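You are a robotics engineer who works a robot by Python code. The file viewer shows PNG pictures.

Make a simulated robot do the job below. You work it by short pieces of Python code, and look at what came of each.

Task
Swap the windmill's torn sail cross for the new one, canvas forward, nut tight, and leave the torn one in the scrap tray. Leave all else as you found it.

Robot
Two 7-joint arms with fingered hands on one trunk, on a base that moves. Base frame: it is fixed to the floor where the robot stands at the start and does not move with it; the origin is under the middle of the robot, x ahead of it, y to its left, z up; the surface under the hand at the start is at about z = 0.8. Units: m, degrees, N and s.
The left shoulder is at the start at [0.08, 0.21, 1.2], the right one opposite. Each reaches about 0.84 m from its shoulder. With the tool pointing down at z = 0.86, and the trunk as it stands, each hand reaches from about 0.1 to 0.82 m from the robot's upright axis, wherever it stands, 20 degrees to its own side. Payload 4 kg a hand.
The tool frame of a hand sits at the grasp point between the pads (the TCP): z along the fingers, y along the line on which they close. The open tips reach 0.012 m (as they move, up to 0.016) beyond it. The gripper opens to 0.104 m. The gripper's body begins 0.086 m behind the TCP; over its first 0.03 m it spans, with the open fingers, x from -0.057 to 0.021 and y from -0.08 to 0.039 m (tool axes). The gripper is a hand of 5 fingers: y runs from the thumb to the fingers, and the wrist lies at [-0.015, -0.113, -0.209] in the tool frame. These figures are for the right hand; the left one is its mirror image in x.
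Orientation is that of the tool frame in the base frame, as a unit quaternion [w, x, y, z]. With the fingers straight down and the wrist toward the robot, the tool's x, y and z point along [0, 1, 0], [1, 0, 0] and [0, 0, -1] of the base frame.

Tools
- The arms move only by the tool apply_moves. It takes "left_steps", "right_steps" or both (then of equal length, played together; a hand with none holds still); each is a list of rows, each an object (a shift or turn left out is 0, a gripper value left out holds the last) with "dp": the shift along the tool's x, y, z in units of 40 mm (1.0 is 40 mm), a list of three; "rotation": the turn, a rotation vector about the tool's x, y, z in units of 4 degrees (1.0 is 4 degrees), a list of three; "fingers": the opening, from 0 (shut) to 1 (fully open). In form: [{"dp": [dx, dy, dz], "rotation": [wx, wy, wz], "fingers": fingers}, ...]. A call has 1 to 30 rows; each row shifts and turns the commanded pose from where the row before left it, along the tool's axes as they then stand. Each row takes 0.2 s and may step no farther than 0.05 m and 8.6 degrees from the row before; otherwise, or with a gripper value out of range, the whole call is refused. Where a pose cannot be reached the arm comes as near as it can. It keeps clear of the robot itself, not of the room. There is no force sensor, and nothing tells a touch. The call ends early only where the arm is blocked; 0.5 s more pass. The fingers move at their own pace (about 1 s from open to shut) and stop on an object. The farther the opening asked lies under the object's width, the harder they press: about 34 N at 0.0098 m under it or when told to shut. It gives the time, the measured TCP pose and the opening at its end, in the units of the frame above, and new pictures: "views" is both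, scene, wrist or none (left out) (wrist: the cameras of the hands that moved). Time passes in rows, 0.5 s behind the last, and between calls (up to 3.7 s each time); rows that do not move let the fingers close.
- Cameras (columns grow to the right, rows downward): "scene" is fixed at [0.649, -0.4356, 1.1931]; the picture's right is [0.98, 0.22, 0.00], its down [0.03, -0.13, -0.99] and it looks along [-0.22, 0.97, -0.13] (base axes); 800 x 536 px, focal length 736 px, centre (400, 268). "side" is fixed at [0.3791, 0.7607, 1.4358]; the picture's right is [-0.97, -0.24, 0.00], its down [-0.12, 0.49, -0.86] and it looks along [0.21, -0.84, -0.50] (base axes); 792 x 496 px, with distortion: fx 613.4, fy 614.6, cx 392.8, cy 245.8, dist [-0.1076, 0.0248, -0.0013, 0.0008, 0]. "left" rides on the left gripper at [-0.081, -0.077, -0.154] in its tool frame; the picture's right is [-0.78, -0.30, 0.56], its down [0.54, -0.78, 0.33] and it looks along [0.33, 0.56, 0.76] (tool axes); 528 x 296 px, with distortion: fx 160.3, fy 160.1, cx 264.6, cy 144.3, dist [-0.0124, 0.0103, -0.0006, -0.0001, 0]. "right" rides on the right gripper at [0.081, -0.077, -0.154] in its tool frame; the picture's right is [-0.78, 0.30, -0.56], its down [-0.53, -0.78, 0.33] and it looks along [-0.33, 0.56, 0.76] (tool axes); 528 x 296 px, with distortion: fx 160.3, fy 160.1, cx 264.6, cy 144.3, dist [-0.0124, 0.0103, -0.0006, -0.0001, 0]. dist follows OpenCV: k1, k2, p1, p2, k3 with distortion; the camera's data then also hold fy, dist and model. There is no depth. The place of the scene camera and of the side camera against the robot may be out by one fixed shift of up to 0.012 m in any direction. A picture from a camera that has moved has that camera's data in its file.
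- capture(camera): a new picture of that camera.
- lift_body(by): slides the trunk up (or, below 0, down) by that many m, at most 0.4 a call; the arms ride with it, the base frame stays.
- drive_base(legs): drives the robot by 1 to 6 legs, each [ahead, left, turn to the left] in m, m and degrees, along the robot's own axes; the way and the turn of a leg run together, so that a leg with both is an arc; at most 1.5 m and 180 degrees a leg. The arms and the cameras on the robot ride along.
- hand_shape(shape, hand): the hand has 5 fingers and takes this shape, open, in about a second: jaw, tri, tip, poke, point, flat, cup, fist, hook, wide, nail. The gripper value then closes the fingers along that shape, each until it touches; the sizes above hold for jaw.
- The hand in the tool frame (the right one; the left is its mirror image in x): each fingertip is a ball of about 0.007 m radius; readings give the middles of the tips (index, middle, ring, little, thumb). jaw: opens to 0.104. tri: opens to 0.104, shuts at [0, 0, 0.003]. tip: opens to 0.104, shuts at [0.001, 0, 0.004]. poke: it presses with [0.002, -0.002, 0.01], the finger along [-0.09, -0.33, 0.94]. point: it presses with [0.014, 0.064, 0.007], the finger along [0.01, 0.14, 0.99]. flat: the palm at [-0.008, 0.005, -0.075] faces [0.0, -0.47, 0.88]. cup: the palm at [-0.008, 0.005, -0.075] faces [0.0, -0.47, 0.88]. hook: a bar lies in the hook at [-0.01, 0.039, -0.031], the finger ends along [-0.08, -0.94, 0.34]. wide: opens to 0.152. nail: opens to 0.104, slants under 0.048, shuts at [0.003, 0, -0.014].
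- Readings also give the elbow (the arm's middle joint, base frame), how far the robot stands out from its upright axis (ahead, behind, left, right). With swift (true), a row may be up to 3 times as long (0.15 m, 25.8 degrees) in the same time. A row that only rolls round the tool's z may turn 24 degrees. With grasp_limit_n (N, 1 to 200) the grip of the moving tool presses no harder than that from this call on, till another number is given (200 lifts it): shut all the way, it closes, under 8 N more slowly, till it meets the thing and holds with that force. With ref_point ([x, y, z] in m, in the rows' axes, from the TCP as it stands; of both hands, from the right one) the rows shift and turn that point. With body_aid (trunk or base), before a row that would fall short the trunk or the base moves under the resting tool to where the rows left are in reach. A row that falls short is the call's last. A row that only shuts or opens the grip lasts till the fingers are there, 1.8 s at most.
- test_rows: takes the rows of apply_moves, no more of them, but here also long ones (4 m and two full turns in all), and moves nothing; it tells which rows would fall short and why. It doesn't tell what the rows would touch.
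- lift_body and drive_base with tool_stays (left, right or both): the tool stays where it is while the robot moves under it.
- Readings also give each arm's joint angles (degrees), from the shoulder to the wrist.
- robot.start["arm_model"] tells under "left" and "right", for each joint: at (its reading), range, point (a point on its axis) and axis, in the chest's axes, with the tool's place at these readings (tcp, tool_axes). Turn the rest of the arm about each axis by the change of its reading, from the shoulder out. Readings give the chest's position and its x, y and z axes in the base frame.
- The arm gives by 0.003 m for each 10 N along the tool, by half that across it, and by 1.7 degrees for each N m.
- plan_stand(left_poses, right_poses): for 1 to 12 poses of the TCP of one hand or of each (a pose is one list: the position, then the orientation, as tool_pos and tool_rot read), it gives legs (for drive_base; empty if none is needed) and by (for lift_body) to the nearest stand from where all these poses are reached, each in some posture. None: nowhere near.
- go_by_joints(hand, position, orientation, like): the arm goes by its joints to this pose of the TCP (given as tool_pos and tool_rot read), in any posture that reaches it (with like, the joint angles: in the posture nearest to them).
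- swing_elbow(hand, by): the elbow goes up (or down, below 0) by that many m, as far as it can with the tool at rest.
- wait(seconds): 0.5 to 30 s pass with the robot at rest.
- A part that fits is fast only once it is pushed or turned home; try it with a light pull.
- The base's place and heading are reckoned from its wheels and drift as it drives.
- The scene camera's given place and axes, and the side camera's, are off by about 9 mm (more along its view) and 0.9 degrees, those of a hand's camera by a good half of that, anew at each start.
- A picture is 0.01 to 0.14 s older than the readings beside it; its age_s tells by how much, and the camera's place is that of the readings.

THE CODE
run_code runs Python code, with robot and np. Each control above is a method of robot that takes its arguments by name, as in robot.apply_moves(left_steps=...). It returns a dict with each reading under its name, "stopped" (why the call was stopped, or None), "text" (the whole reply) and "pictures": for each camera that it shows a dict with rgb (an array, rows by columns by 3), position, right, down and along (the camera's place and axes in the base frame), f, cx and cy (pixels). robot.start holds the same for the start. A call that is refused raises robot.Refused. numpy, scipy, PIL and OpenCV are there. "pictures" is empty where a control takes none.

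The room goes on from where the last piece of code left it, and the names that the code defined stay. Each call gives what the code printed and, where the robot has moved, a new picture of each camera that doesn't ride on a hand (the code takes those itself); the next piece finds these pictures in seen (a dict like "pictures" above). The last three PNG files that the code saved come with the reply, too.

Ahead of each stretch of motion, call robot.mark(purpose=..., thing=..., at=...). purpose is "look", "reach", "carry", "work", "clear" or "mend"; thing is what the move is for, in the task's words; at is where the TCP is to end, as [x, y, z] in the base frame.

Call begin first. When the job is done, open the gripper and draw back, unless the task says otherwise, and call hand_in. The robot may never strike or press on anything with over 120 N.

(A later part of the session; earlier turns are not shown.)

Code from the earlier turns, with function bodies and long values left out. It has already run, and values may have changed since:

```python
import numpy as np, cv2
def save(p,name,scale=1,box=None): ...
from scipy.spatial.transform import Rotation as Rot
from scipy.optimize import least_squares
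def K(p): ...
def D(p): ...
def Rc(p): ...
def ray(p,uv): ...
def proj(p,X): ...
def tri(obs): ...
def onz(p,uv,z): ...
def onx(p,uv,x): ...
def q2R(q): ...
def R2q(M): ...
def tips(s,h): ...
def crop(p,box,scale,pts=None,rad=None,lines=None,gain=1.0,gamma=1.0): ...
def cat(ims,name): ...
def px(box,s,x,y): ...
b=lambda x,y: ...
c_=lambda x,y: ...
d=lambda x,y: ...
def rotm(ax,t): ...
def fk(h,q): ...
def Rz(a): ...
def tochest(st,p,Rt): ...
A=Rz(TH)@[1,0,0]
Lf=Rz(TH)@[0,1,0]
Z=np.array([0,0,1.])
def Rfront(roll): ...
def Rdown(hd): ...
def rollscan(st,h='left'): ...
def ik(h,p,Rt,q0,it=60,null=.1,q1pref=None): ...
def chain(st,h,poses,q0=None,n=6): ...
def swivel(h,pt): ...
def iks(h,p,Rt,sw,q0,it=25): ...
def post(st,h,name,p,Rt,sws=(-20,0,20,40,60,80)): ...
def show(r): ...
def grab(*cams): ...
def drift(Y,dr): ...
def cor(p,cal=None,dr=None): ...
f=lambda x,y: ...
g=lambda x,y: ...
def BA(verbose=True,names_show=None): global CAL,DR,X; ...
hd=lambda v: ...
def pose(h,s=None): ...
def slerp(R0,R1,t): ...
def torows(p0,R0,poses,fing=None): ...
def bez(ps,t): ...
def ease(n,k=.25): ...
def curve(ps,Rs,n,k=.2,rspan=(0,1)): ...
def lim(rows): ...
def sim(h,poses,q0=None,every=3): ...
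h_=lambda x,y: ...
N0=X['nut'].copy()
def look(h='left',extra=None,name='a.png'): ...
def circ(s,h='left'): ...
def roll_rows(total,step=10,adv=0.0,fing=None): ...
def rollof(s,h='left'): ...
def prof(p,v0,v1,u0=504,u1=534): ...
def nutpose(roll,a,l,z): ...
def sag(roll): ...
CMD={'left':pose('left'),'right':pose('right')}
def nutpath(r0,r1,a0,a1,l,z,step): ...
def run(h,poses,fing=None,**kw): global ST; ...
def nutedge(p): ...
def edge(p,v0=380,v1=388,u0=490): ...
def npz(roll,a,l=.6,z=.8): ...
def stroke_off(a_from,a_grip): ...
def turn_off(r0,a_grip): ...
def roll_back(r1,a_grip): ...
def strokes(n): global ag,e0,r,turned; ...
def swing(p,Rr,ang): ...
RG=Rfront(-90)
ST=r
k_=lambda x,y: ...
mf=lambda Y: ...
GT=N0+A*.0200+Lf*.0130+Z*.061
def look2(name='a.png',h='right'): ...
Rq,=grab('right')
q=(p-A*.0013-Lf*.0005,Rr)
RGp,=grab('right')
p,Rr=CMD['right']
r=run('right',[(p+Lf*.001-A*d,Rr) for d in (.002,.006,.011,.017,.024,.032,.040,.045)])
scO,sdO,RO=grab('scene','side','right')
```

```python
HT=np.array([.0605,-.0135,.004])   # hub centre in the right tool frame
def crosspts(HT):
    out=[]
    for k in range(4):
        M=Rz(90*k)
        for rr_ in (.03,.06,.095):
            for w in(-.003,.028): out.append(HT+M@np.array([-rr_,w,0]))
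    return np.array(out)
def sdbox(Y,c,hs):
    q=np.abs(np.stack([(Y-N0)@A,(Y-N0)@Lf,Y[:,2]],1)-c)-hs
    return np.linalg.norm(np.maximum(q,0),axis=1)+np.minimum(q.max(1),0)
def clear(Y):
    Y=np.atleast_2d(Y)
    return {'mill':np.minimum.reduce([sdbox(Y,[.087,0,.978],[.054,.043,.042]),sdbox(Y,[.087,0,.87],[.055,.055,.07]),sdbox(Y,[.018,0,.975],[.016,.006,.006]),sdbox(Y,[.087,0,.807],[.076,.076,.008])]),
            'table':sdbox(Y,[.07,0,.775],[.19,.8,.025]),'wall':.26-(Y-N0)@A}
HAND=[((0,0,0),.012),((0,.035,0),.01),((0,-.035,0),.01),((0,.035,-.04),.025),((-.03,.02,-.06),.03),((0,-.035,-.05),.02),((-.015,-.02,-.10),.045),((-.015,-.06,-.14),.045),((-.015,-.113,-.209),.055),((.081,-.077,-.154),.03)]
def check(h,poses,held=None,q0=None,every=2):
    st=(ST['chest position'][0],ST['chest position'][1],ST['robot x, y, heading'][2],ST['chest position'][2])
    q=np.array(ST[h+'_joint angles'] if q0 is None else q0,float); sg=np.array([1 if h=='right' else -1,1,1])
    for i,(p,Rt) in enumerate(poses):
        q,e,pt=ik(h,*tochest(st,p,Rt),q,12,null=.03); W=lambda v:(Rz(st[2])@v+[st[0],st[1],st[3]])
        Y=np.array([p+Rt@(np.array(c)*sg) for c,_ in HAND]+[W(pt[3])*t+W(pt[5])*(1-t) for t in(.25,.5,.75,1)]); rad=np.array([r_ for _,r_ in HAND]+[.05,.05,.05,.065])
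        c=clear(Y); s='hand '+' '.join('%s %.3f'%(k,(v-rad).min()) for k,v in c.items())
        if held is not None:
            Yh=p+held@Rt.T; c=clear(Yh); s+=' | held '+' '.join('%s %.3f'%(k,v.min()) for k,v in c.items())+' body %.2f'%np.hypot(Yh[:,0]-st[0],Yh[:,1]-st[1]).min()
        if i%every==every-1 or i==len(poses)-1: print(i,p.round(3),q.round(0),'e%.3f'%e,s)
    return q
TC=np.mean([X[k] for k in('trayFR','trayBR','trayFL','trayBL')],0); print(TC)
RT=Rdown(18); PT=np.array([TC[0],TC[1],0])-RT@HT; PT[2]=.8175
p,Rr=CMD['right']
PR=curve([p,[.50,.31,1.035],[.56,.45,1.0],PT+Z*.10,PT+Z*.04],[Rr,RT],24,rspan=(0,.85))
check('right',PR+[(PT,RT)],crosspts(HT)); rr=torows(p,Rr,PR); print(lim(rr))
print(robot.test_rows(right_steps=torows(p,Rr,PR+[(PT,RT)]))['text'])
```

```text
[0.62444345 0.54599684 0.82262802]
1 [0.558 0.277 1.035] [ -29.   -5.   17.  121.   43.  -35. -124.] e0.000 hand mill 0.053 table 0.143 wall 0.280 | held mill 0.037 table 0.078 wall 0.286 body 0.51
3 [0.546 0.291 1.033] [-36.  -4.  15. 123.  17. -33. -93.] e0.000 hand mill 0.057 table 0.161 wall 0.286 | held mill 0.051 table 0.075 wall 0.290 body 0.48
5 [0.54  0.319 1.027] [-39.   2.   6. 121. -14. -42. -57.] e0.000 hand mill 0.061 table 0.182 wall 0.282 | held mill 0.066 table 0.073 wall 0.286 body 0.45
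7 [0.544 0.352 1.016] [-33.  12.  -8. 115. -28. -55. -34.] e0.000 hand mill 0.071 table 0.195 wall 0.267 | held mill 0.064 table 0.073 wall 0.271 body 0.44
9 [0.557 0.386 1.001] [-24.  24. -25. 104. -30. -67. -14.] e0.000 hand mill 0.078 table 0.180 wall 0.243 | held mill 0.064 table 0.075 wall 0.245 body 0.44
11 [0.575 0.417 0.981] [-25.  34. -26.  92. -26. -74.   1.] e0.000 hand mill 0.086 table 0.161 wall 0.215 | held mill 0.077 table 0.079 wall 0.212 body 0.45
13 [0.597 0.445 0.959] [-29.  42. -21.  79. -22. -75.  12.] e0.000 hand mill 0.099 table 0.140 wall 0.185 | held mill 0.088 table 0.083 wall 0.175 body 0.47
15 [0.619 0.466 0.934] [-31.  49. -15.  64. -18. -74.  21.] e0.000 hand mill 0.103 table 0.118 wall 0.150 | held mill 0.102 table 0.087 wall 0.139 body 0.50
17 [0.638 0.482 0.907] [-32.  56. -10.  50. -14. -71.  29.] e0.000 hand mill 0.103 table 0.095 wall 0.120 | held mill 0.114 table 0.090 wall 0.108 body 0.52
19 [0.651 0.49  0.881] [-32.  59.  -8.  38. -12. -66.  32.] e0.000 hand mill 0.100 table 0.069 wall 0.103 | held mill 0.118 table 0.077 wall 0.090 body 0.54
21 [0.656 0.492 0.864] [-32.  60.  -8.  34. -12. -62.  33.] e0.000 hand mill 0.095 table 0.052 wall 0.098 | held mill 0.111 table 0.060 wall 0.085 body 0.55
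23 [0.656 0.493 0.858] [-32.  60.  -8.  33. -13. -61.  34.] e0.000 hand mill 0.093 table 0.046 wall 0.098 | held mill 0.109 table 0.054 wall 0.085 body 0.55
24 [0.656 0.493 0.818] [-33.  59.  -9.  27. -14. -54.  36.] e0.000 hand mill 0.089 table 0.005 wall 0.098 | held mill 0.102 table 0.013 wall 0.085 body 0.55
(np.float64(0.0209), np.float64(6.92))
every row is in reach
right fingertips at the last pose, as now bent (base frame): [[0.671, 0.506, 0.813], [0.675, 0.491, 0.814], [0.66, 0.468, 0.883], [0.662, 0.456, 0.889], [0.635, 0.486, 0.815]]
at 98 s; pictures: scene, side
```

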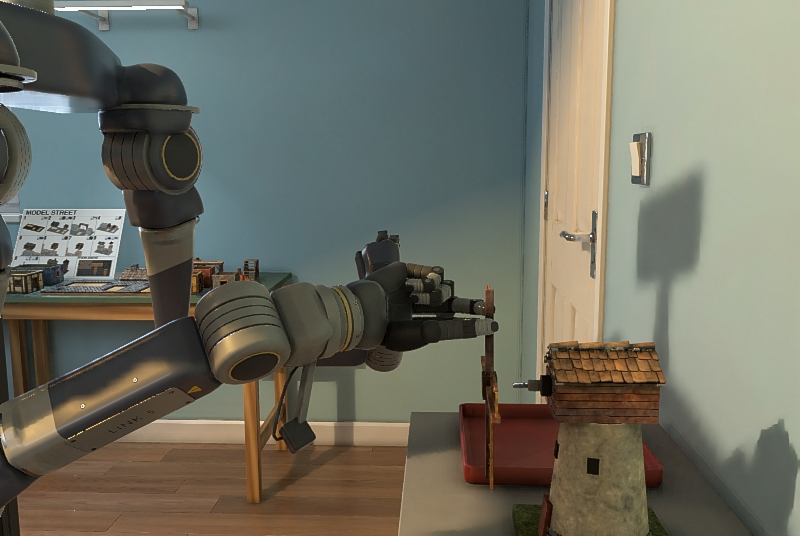

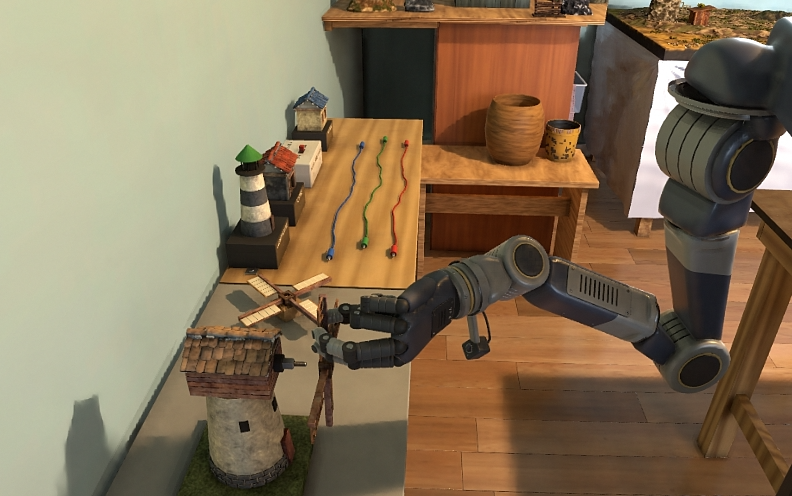

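```python
robot.mark(purpose='carry',thing='torn sail cross to the scrap tray',at=[float(v) for v in PT])
PR=curve([p,[.50,.31,1.035],[.56,.45,1.0],PT+Z*.10,PT+Z*.035],[Rr,RT],23,rspan=(0,.85))
r=run('right',PR); show(r); print(r['right_fingertips'],r['left_fingertips'])
scT,sdT,RTp=grab('scene','side','right'); STp=r
pp,Rr=pose('right'); CP=pp+crosspts(HT)@Rr.T
crop(cor(scT),(440,330,680,500),6,CP,gamma=.75).save('a.png')
crop(cor(RTp),(40,0,380,296),4,np.vstack([CP,[X[k] for k in('trayFR','trayBR','trayFL','trayBL')]]),gamma=.75).save('b.png')
```

```text
stopped None t 102.5 base [0.0517, 0.2476, 10.3] chest [0.0526, 0.2522, 1.2009]
  left [0.3313, 0.8658, 1.0188] [0.014, -0.114, 0.7, 0.705] w 0.0178 tri q [62.9, 13.2, -48.4, 78.0, -117.0, -83.5, 111.6] elb [0.0922, 0.5308, 0.9041]
  right [0.6573, 0.4925, 0.8534] [0.001, 0.588, 0.809, 0.0] w 0.0226 tri q [-38.0, 58.6, 11.0, 35.2, -26.1, -59.6, 28.1] elb [0.3267, 0.2431, 1.0269]
[[0.0087, 0.0174, 0.0046], [-0.0093, 0.0168, 0.0037], [-0.0247, -0.0039, -0.0658], [-0.0367, -0.006, -0.0714], [0.0003, -0.023, 0.0035]] [[-0.0076, 0.0128, 0.0042], [0.0086, 0.0131, 0.0025], [0.0251, -0.005, -0.065], [0.0364, -0.0043, -0.0705], [0.001, -0.0198, 0.0036]]
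at 103 s; pictures: scene, side, a.png, b.png
```

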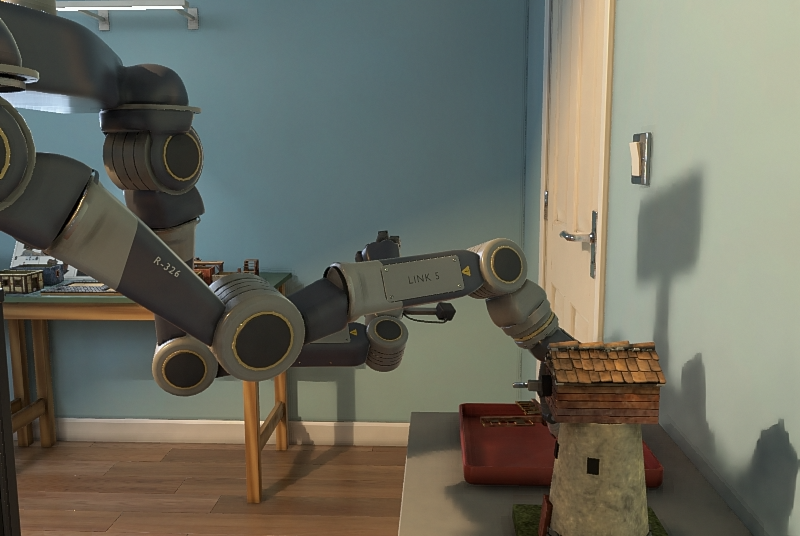

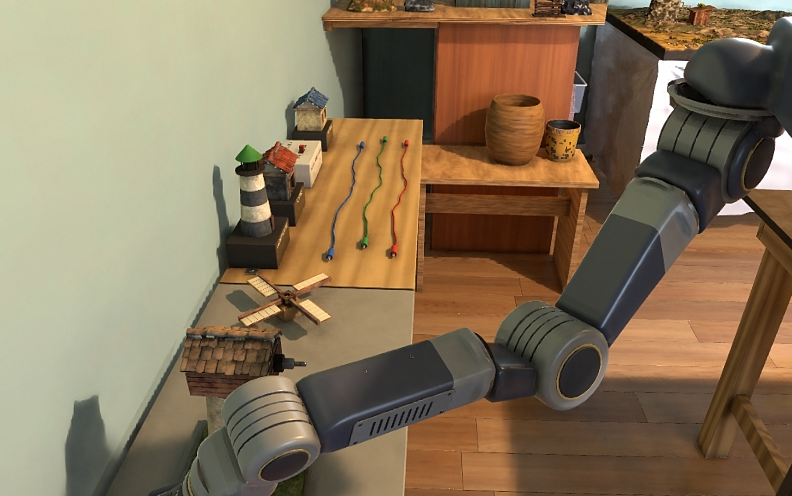

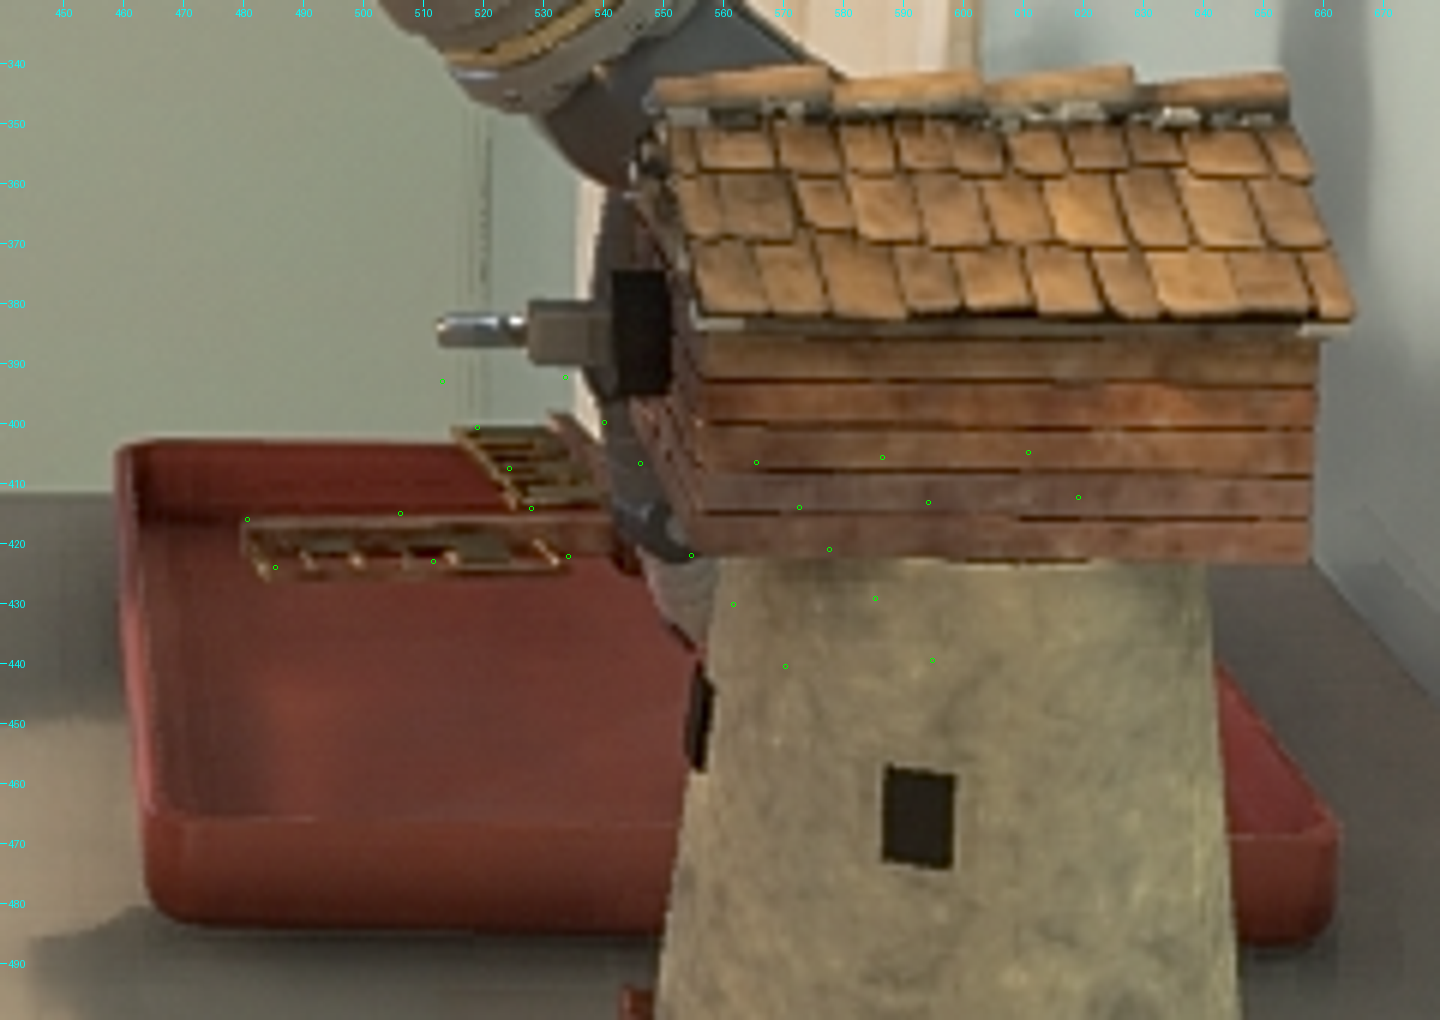

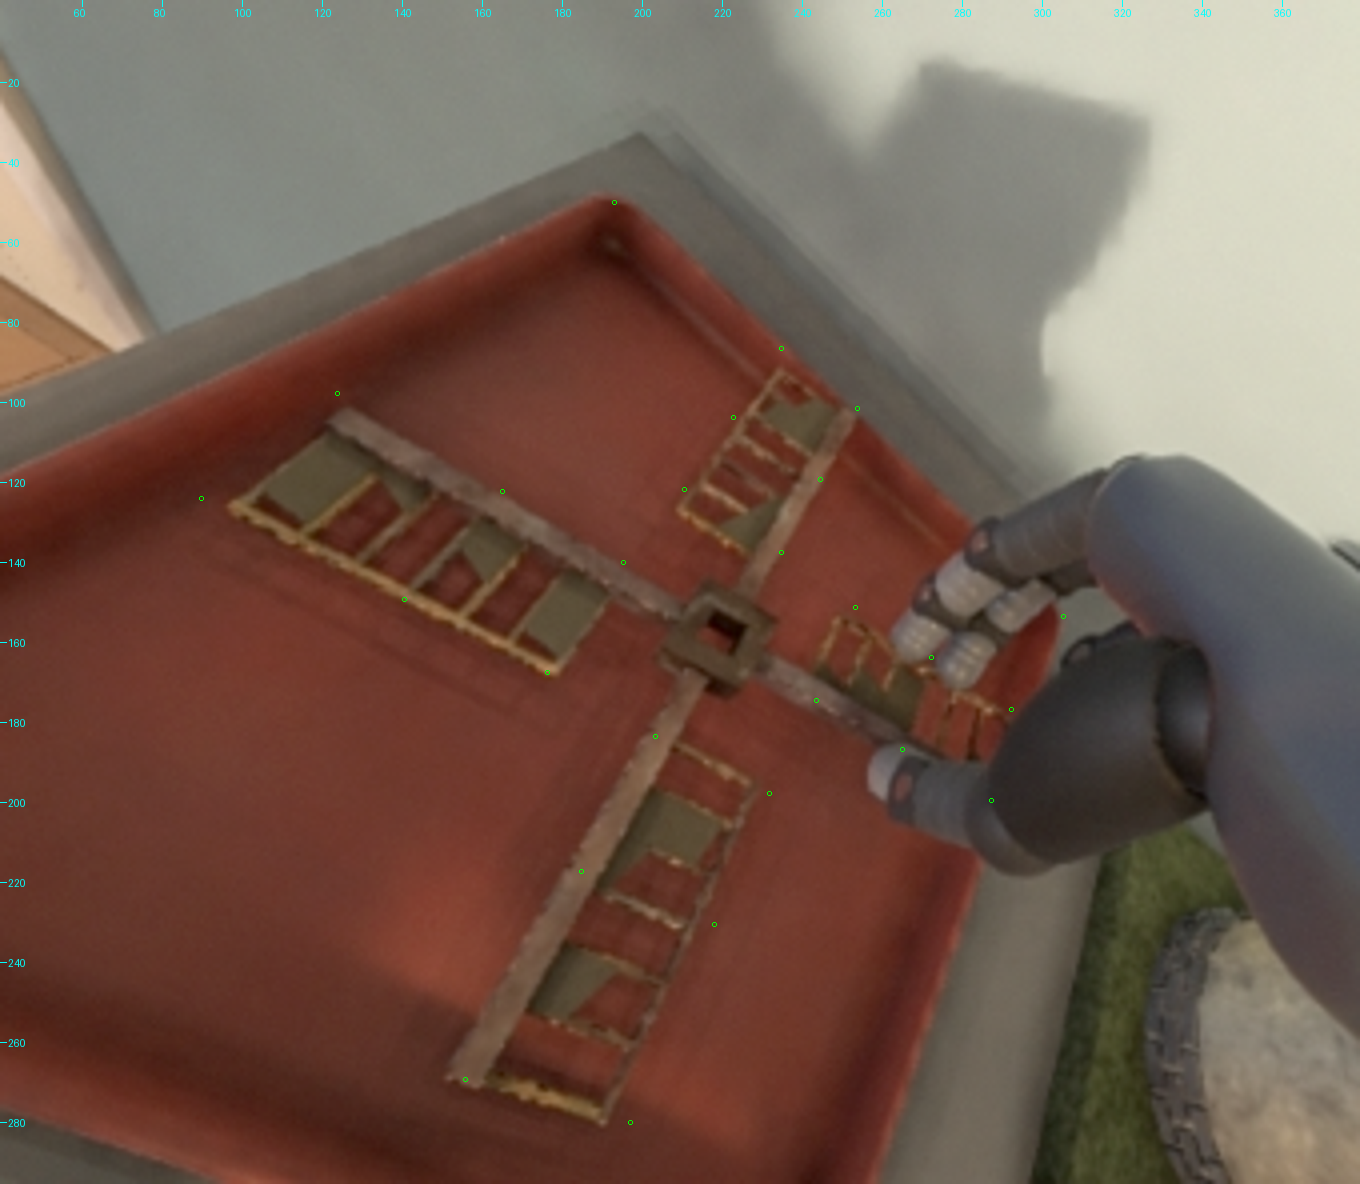

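```python
p,Rr=CMD['right']
r=run('right',[(PT+Z*d,RT) for d in (.026,.016,.008,.002,-.0005)]); print(r['right_tool_pos'],r['right_fingertips'])
Ra,=grab('right')
robot.mark(purpose='clear',thing='torn sail cross',at=[float(v) for v in PT+Z*.05])
r=run('right',[CMD['right']],[.5]); print(r['right_tool_pos'],r['right_gripper_width'],r['right_fingertips'])
Rb,s1=grab('right','scene')
cat([crop(Ra,(80,70,330,296),3,gamma=.75),crop(Rb,(80,70,330,296),3,gamma=.75)],'b.png')
crop(s1,(440,380,600,500),7,gamma=.75).save('a.png')
```

```text
[0.6563, 0.4937, 0.8166] [[0.0087, 0.0174, 0.0046], [-0.0093, 0.0168, 0.0037], [-0.0247, -0.0039, -0.0658], [-0.0367, -0.006, -0.0714], [0.0003, -0.023, 0.0035]]
[0.6564, 0.4937, 0.8168] 0.0523 [[0.008, 0.0333, 0.0049], [-0.009, 0.0327, 0.0038], [-0.0244, -0.0068, -0.0563], [-0.0376, -0.0076, -0.0632], [-0.0002, -0.034, 0.0036]]
at 106 s; pictures: scene, side, b.png, a.png
```

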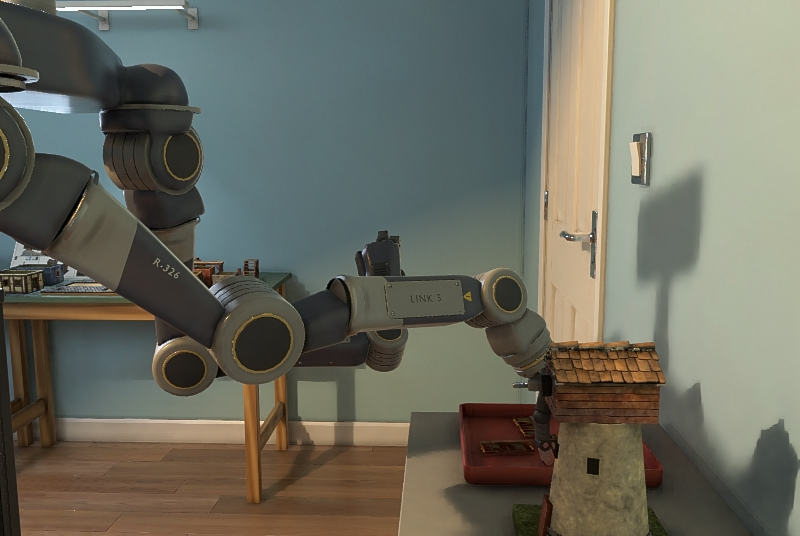

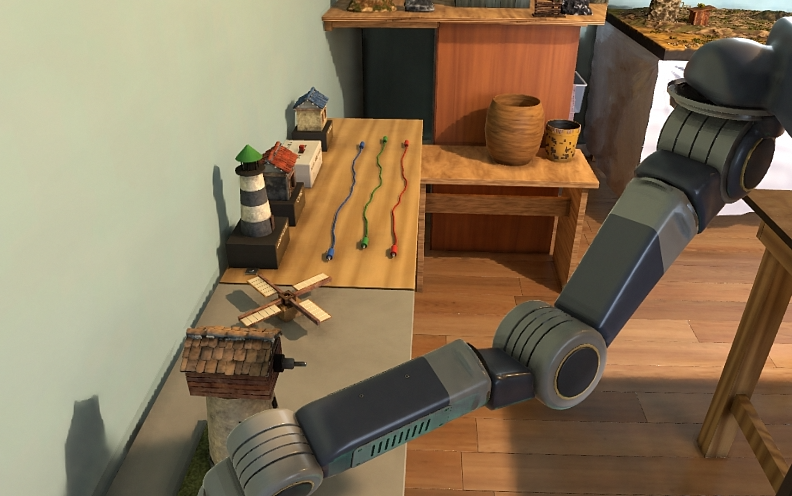

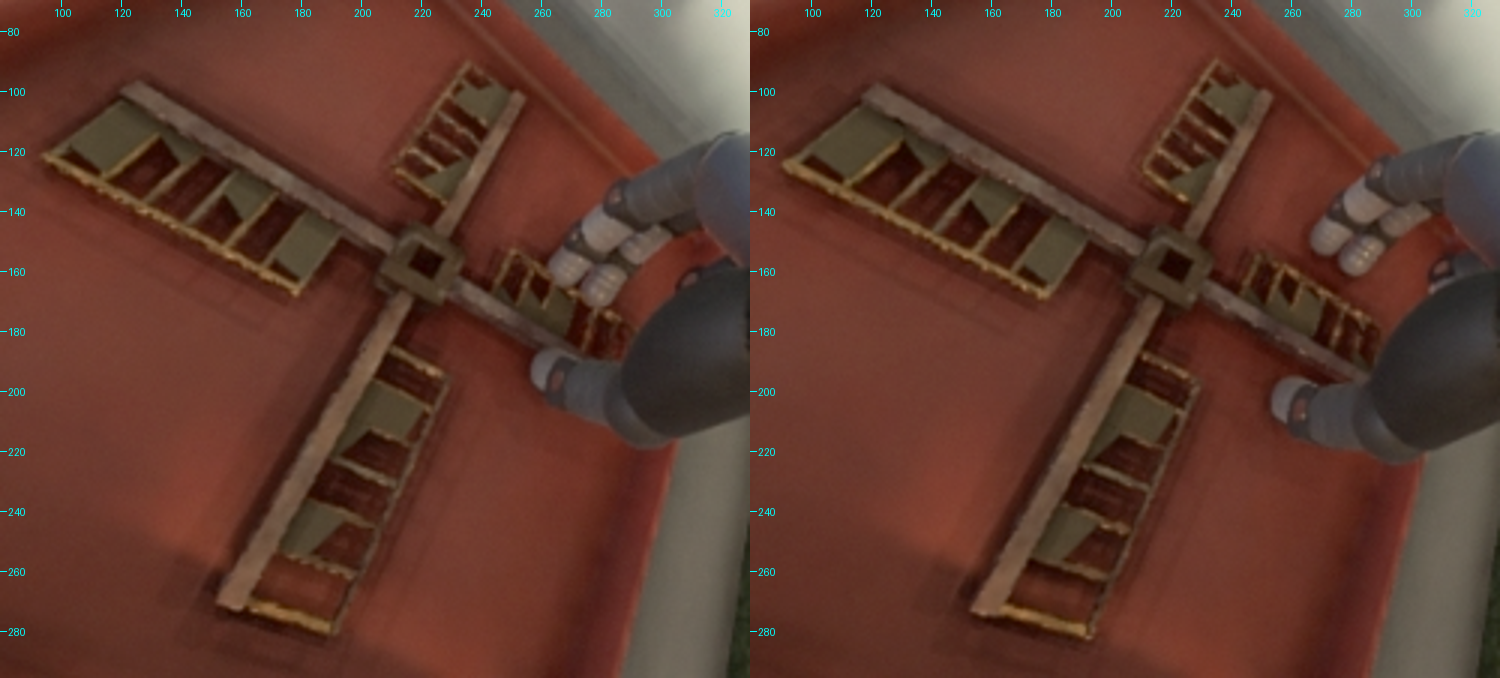

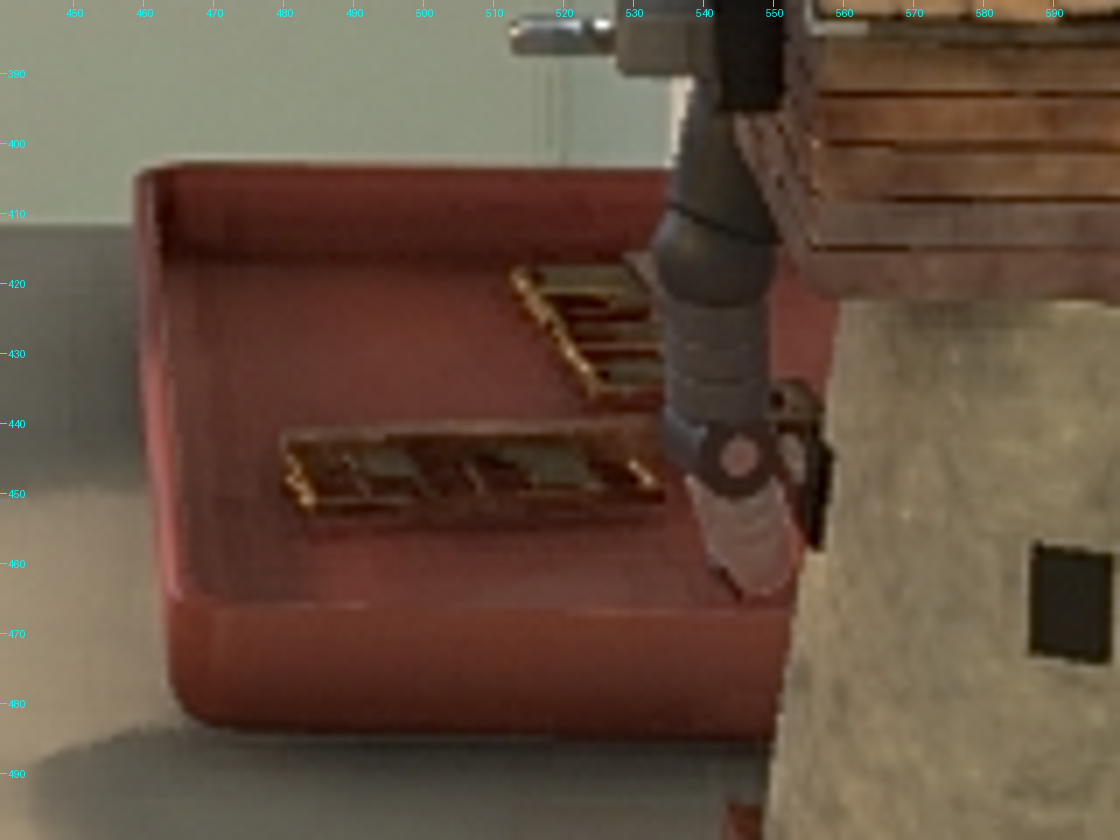

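```python
RbT=Rb; SbT=ST
sdn,=grab('side')
cs=np.mean([X[k] for k in('c1s','c2s','c3s','c4s')],0); print(cs,np.mean([X[k] for k in('c1','c2','c3','c4')],0))
def crossmodel(c,ang):
    L_=[]
    for k in range(4):
        M=Rz(ang+90*k)
        L_.append([c+M@np.array(v) for v in [(.023,.003,.0015),(.095,.003,.0015),(.095,.028,.0015),(.023,.028,.0015),(.023,.003,.0015)]])
        L_.append([c+M@np.array(v) for v in [(.011,-.003,.004),(.095,-.003,.004),(.095,.003,.004),(.011,.003,.004)]])
    L_.append([c+Rz(ang+90*k)@np.array([.011,.011,.007]) for k in range(5)])
    L_.append([c+Rz(ang+90*k)@np.array([.005,.005,.007]) for k in range(5)])
    return L_
NEW=np.array([cs[0],cs[1],.8315]); NANG=55.0
cat([crop(cor(sdn),(230,265,340,335),8,lines=crossmodel(NEW,NANG),gamma=.75),crop(cor(sdn),(230,265,340,335),8,gamma=.75)],'a.png')
RN_=Rdown(NANG-90); PN=NEW-RN_@np.array([.055,-.0145,.004]); print(PN)
p,Rr=CMD['right']
Rm=Rdown(5)@Rot.from_rotvec([np.radians(-22),0,0]).as_matrix(); print(Rm[:,2])
PR=[(p+Z*.012,Rr),(p+Z*.03,Rr)]+curve([p+Z*.03,[.55,.50,.93],[.40,.30,.90],[.46,.06,.90],[.64,-.07,.93],PN+Z*.05],[Rr,Rm,RN_],28,k=.12)
check('right',PR+[(PN,RN_)]); print(lim(torows(p,Rr,PR)))
print(robot.test_rows(right_steps=torows(p,Rr,PR))['text'])
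```

```text
[ 0.75268452 -0.04490413  0.83447752] [ 0.7532826  -0.04635632  0.83133932]
[ 0.73301552 -0.09827435  0.8355    ]
[ 0.3731811   0.03264912 -0.92718385]
1 [0.656 0.493 0.847] [-38.  59.  11.  32. -26. -58.  29.] e0.000 hand mill 0.096 table 0.035 wall 0.098
3 [0.641 0.492 0.858] [-39.  55.   9.  41. -26. -62.  30.] e0.000 hand mill 0.100 table 0.046 wall 0.114
5 [0.601 0.477 0.879] [-38.  46.  -3.  59. -22. -72.  36.] e0.000 hand mill 0.095 table 0.066 wall 0.158
7 [0.559 0.441 0.893] [-31.  37. -18.  78. -20. -81.  43.] e0.000 hand mill 0.070 table 0.078 wall 0.208
9 [0.525 0.391 0.9  ] [-22.  27. -29.  94. -23. -86.  45.] e0.000 hand mill 0.058 table 0.083 wall 0.252
11 [0.503 0.329 0.904] [-10.  15. -37. 109. -29. -85.  43.] e0.000 hand mill 0.057 table 0.085 wall 0.288
13 [0.493 0.262 0.906] [  2.  -0. -39. 120. -34. -75.  35.] e0.000 hand mill 0.056 table 0.086 wall 0.312
15 [0.498 0.192 0.907] [ -5. -12. -17. 127. -28. -61.  26.] e0.000 hand mill 0.078 table 0.086 wall 0.323
17 [0.516 0.124 0.908] [-14. -10.   6. 128. -16. -66.  19.] e0.000 hand mill 0.110 table 0.088 wall 0.314
19 [0.547 0.061 0.909] [-13.  -1.  22. 124.  -7. -71.  10.] e0.000 hand mill 0.147 table 0.090 wall 0.293
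21 [0.587 0.005 0.909] [ -2.  11.  21. 114.  -5. -76.   3.] e0.000 hand mill 0.150 table 0.092 wall 0.262
23 [ 0.632 -0.04   0.907] [  5.  23.  21. 101.  -9. -78.   2.] e0.000 hand mill 0.147 table 0.092 wall 0.224
25 [ 0.679 -0.074  0.901] [  8.  35.  22.  86. -16. -77.   5.] e0.000 hand mill 0.164 table 0.089 wall 0.183
27 [ 0.719 -0.093  0.891] [ 11.  44.  21.  70. -22. -74.  11.] e0.000 hand mill 0.189 table 0.079 wall 0.147
29 [ 0.733 -0.098  0.886] [ 11.  47.  21.  64. -25. -72.  14.] e0.000 hand mill 0.197 table 0.074 wall 0.134
30 [ 0.733 -0.098  0.836] [ 12.  44.  22.  59. -25. -65.  16.] e0.000 hand mill 0.190 table 0.023 wall 0.134
(np.float64(0.0353), np.float64(3.63))
every row is in reach
right fingertips at the last pose, as now bent (base frame): [[0.765, -0.11, 0.883], [0.755, -0.124, 0.883], [0.713, -0.114, 0.943], [0.705, -0.124, 0.95], [0.705, -0.078, 0.884]]
at 106 s; pictures: scene, side, a.png
```

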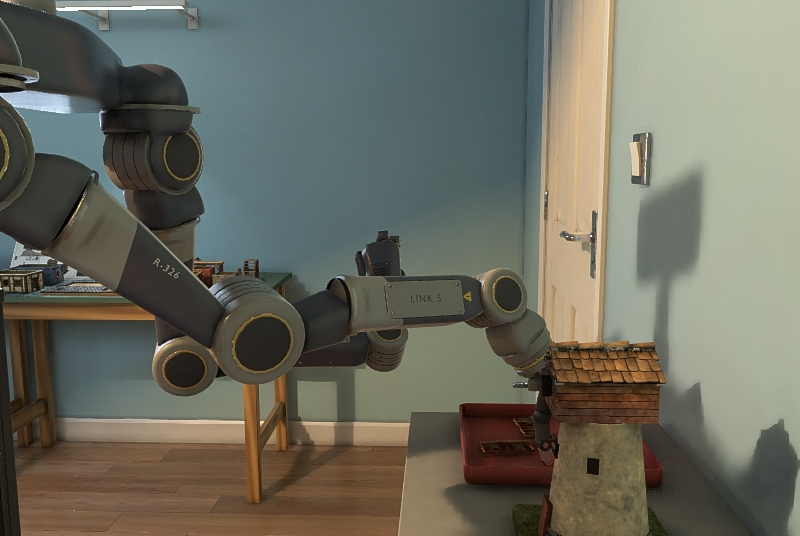

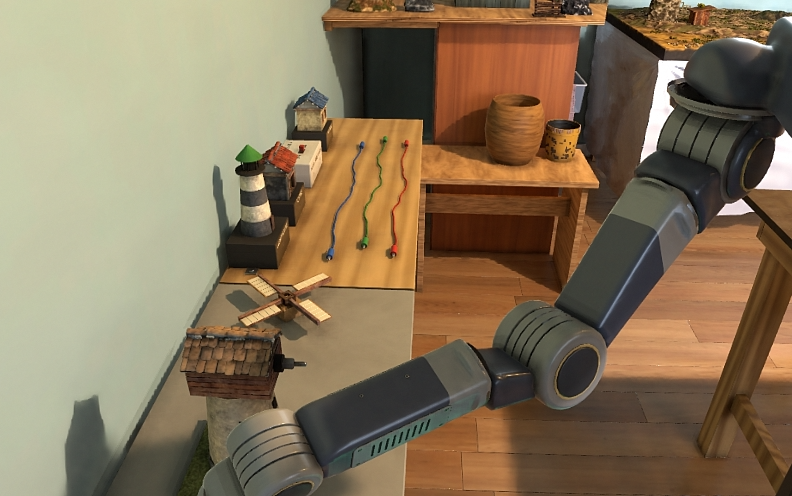

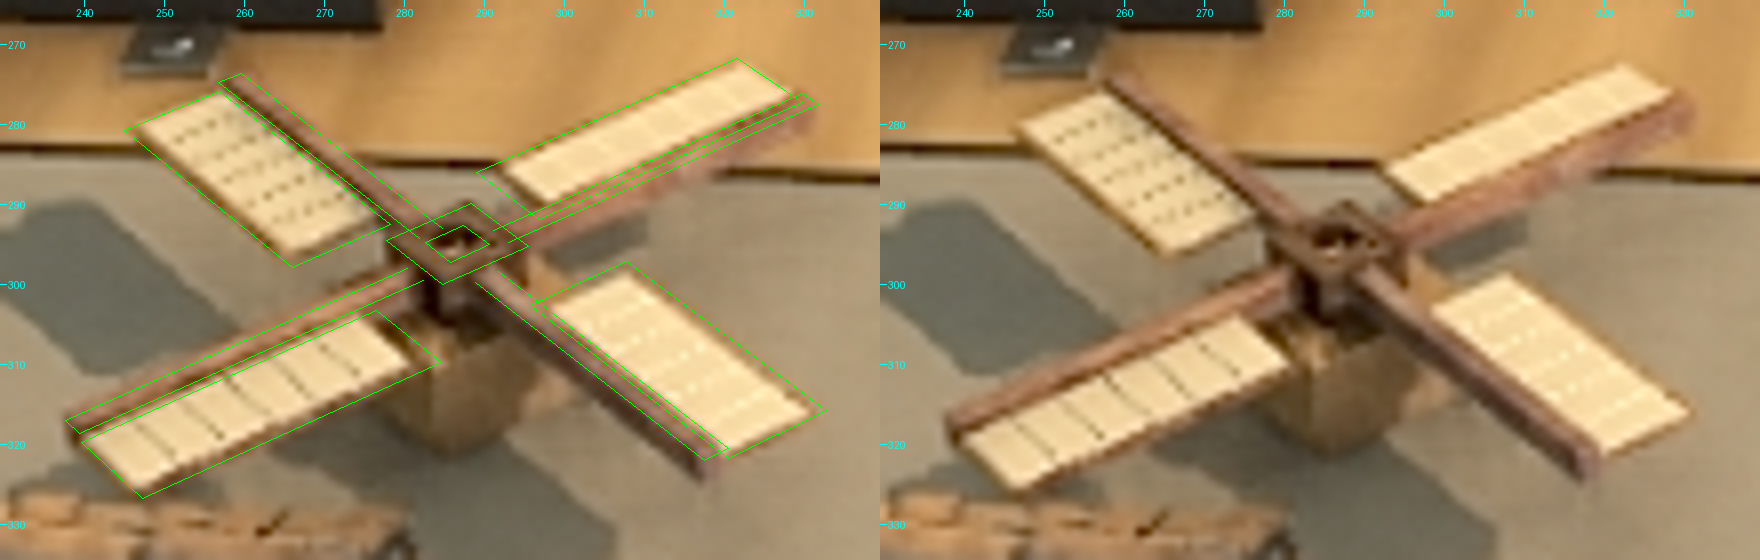

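```python
Rm=Rdown(5)@Rot.from_rotvec([np.radians(-12),0,0]).as_matrix()
PR=[(p+Z*.012,Rr),(p+Z*.03,Rr)]+curve([p+Z*.03,[.55,.50,.92],[.40,.30,.88],[.46,.06,.88],[.64,-.07,.92],PN+Z*.04],[Rr,Rm,RN_],28,k=.12)
check('right',PR,every=4); t=robot.test_rows(right_steps=torows(p,Rr,PR))['text']; print(t[:100])
if t.startswith('every'):
    robot.mark(purpose='reach',thing='new sail cross',at=[float(v) for v in PN])
    r=run('right',PR); show(r); print(PR[-1][0])
    sdH,RH=grab('side','right'); SH_=r
    Tt=tips(r,'right')[[0,1,4]]
    crop(cor(sdH),(230,225,370,335),8,Tt,.007,lines=crossmodel(NEW,NANG),gamma=.75).save('a.png')
    crop(cor(RH),(90,80,320,290),6,Tt,.007,lines=crossmodel(NEW,NANG),gamma=.9).save('b.png')
```

```text
3 [0.641 0.492 0.857] [-39.  56.  10.  40. -26. -62.  30.] e0.000 hand mill 0.100 table 0.045 wall 0.114
7 [0.559 0.441 0.884] [-32.  38. -15.  75. -18. -81.  41.] e0.000 hand mill 0.068 table 0.072 wall 0.205
11 [0.503 0.329 0.891] [-12.  18. -33. 106. -22. -89.  41.] e0.000 hand mill 0.052 table 0.076 wall 0.283
15 [0.498 0.192 0.891] [  8.  -4. -27. 124. -20. -75.  21.] e0.000 hand mill 0.076 table 0.076 wall 0.314
19 [0.547 0.061 0.894] [ 16.   4.  -7. 120.  -6. -79.   8.] e0.000 hand mill 0.144 table 0.079 wall 0.288
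23 [ 0.632 -0.04   0.895] [ 25.  24.  -4.  98.  -4. -81.   9.] e0.000 hand mill 0.144 table 0.082 wall 0.221
27 [ 0.719 -0.093  0.881] [ 25.  42.  -2.  69. -11. -75.  20.] e0.000 hand mill 0.189 table 0.069 wall 0.147
29 [ 0.733 -0.098  0.876] [ 24.  45.  -2.  63. -13. -74.  23.] e0.000 hand mill 0.197 table 0.064 wall 0.134
every row is in reach
right fingertips at the last pose, as now bent (base frame): [[0.766, -0.11, 0
stopped None t 112.7 base [0.0517, 0.2476, 10.3] chest [0.0523, 0.25, 1.2]
  left [0.3315, 0.8649, 1.0193] [0.013, -0.113, 0.7, 0.706] w 0.0178 tri q [62.9, 13.3, -48.4, 77.9, -117.0, -83.5, 111.7] elb [0.0922, 0.5308, 0.9041]
  right [0.7321, -0.097, 0.8768] [0.002, 0.887, 0.461, 0.001] w 0.0526 tri q [3.2, 49.2, 37.6, 64.4, -33.4, -68.0, 7.8] elb [0.3818, 0.0977, 0.9931]
[ 0.73301552 -0.09827435  0.8755    ]
at 113 s; pictures: scene, side, a.png, b.png
```

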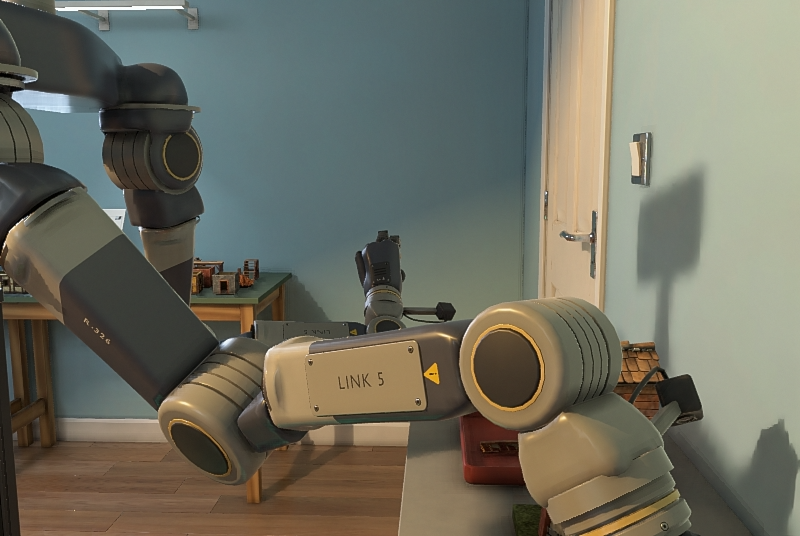

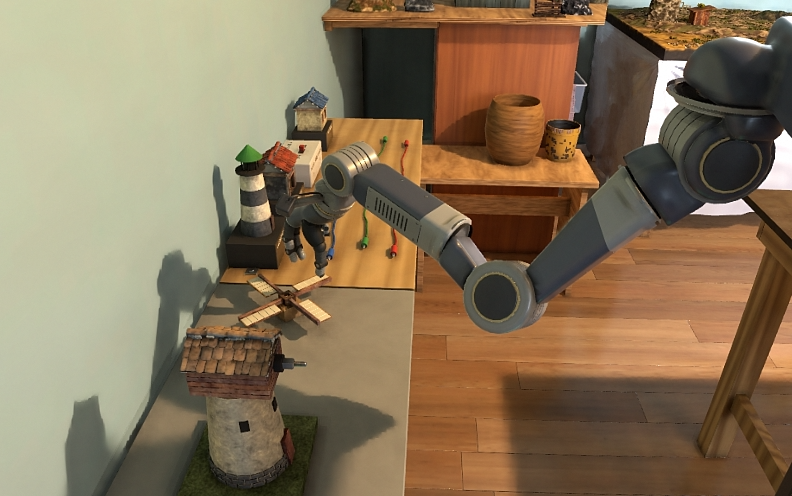

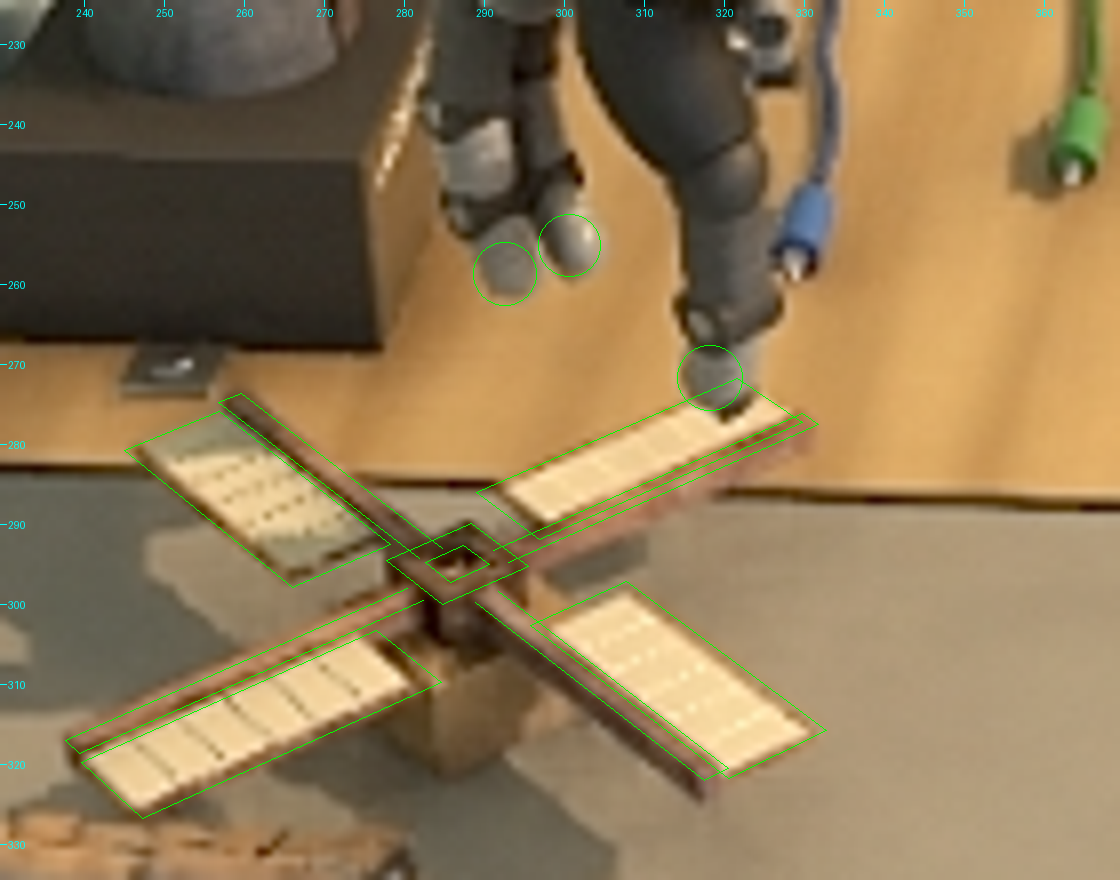

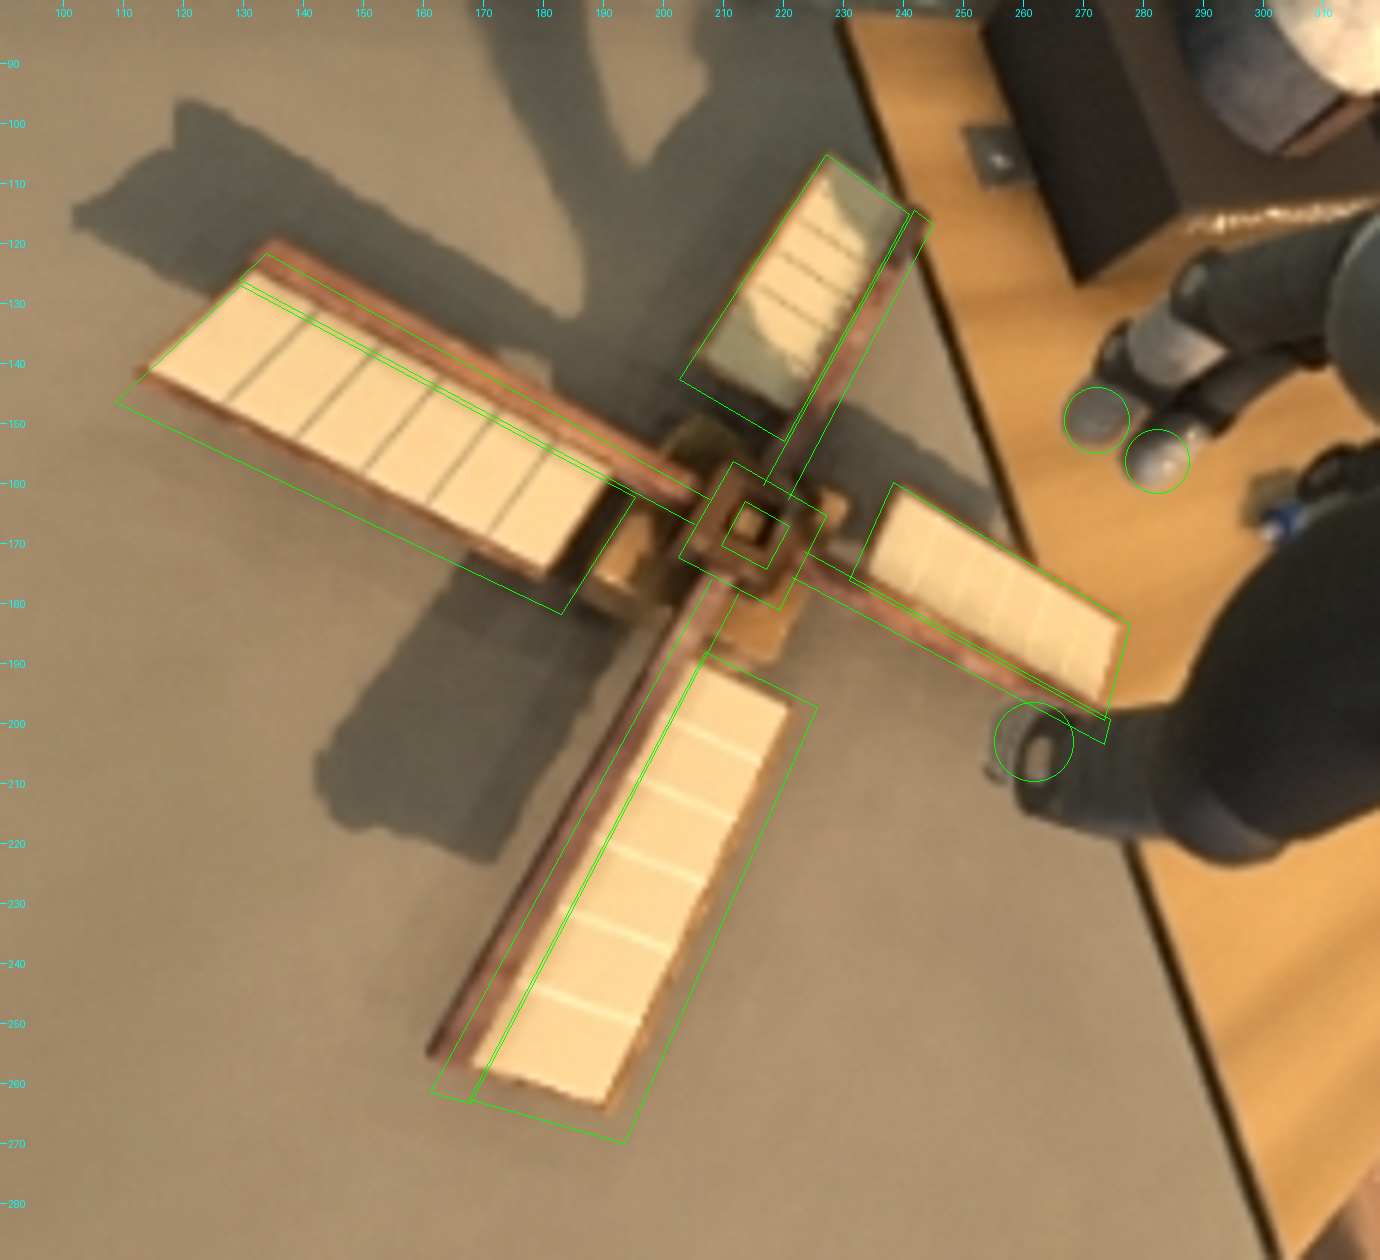

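```python
ob_r={0:[(256,272),(149,372),(543,573),(612,475)],3:[(905,212),(830,162),(704,355),(793,405)],2:[(1098,702),(1119,627),(900,488),(864,565)],1:[(473,1063),(603,1103),(790,708),(702,660)]}
ob_s={0:[(88,760),(142,808),(410,688),(360,642)],3:[(222,415),(143,450),(293,575),(372,538)],2:[(790,414),(745,385),(506,490),(543,523)],1:[(728,770),(808,730),(622,594),(552,628)]}
cR,cS=cor(RH),cor(sdH)
def cvs(dim,k): 
    r0,r1,w0,w1=dim; return np.array([(r1,w0,0),(r1,w1,0),(r0,w1,0),(r0,w0,0)])@Rz(90*k).T
def res(x):
    o=[]
    for cam,ob,box,s in((cR,ob_r,(90,80),6),(cS,ob_s,(230,225),8)):
        for k,v in ob.items():
            Y=x[:3]+cvs(x[4:8],k)@Rz(x[3]).T
            o+=list((proj(cam,Y)-np.array([px(box,s,*u) for u in v])).ravel())
    return np.array(o)
o=least_squares(res,[*NEW,55,.027,.094,.003,.026],x_scale=[.001]*3+[1]+[.001]*4); print(o.x.round(4),np.std(o.fun).round(2))
DIM=o.x[4:8]
# right camera alone, with the size fixed
o2=least_squares(lambda x:res(np.r_[x,DIM])[:32],o.x[:4],x_scale=[.001]*3+[1]); print(o2.x.round(4),np.std(o2.fun).round(2))
print('tool',SH_['right_tool_pos'],'cam raw',RH['position'],np.array(SH_['right_tool_pos'])+pose('right')[1]@[.081,-.077,-.154])
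```

```text
[ 0.7551 -0.0454  0.8325 53.9306  0.0273  0.0932  0.0049  0.0257] 0.81
[ 0.7559 -0.0451  0.8326 53.8453] 0.5
tool [0.7321, -0.097, 0.8768] cam raw [0.716  0.0153 1.0303] [0.71507379 0.01394274 1.03044835]
at 113 s; pictures: none, as the robot has not moved
```

```python
NEW=np.array([.7555,-.0453,.831]); NANG=53.9
RN_=Rdown(NANG-90); PN=NEW-RN_@np.array([.055,-.0148,.0035])
p,Rr=CMD['right']; p=(p+pose('right')[0])/2; CMD['right']=(p,Rr)
r=run('right',curve([p,PN+Z*.02,PN],[Rr,RN_],5)); print(PN.round(4),r['right_tool_pos'],r['right_fingertips'])
sdH2,RH2=grab('side','right'); SH2=r
Tt=tips(r,'right')[[0,1,4]]
cat([crop(cor(sdH2),(270,255,345,320),10,Tt,.007,gamma=.75),crop(cor(RH2),(195,135,305,220),8,Tt,.007,lines=crossmodel(NEW,NANG),gamma=.9)],'a.png')
crop(RH2,(70,70,320,296),6).save('b.png')
```

```text
[ 0.7351 -0.0985  0.8345] [0.7367, -0.0984, 0.8364] [[0.008, 0.0333, 0.0049], [-0.009, 0.0327, 0.0038], [-0.025, -0.0068, -0.0555], [-0.0362, -0.0071, -0.0629], [-0.0002, -0.034, 0.0036]]
at 114 s; pictures: scene, side, a.png, b.png
```

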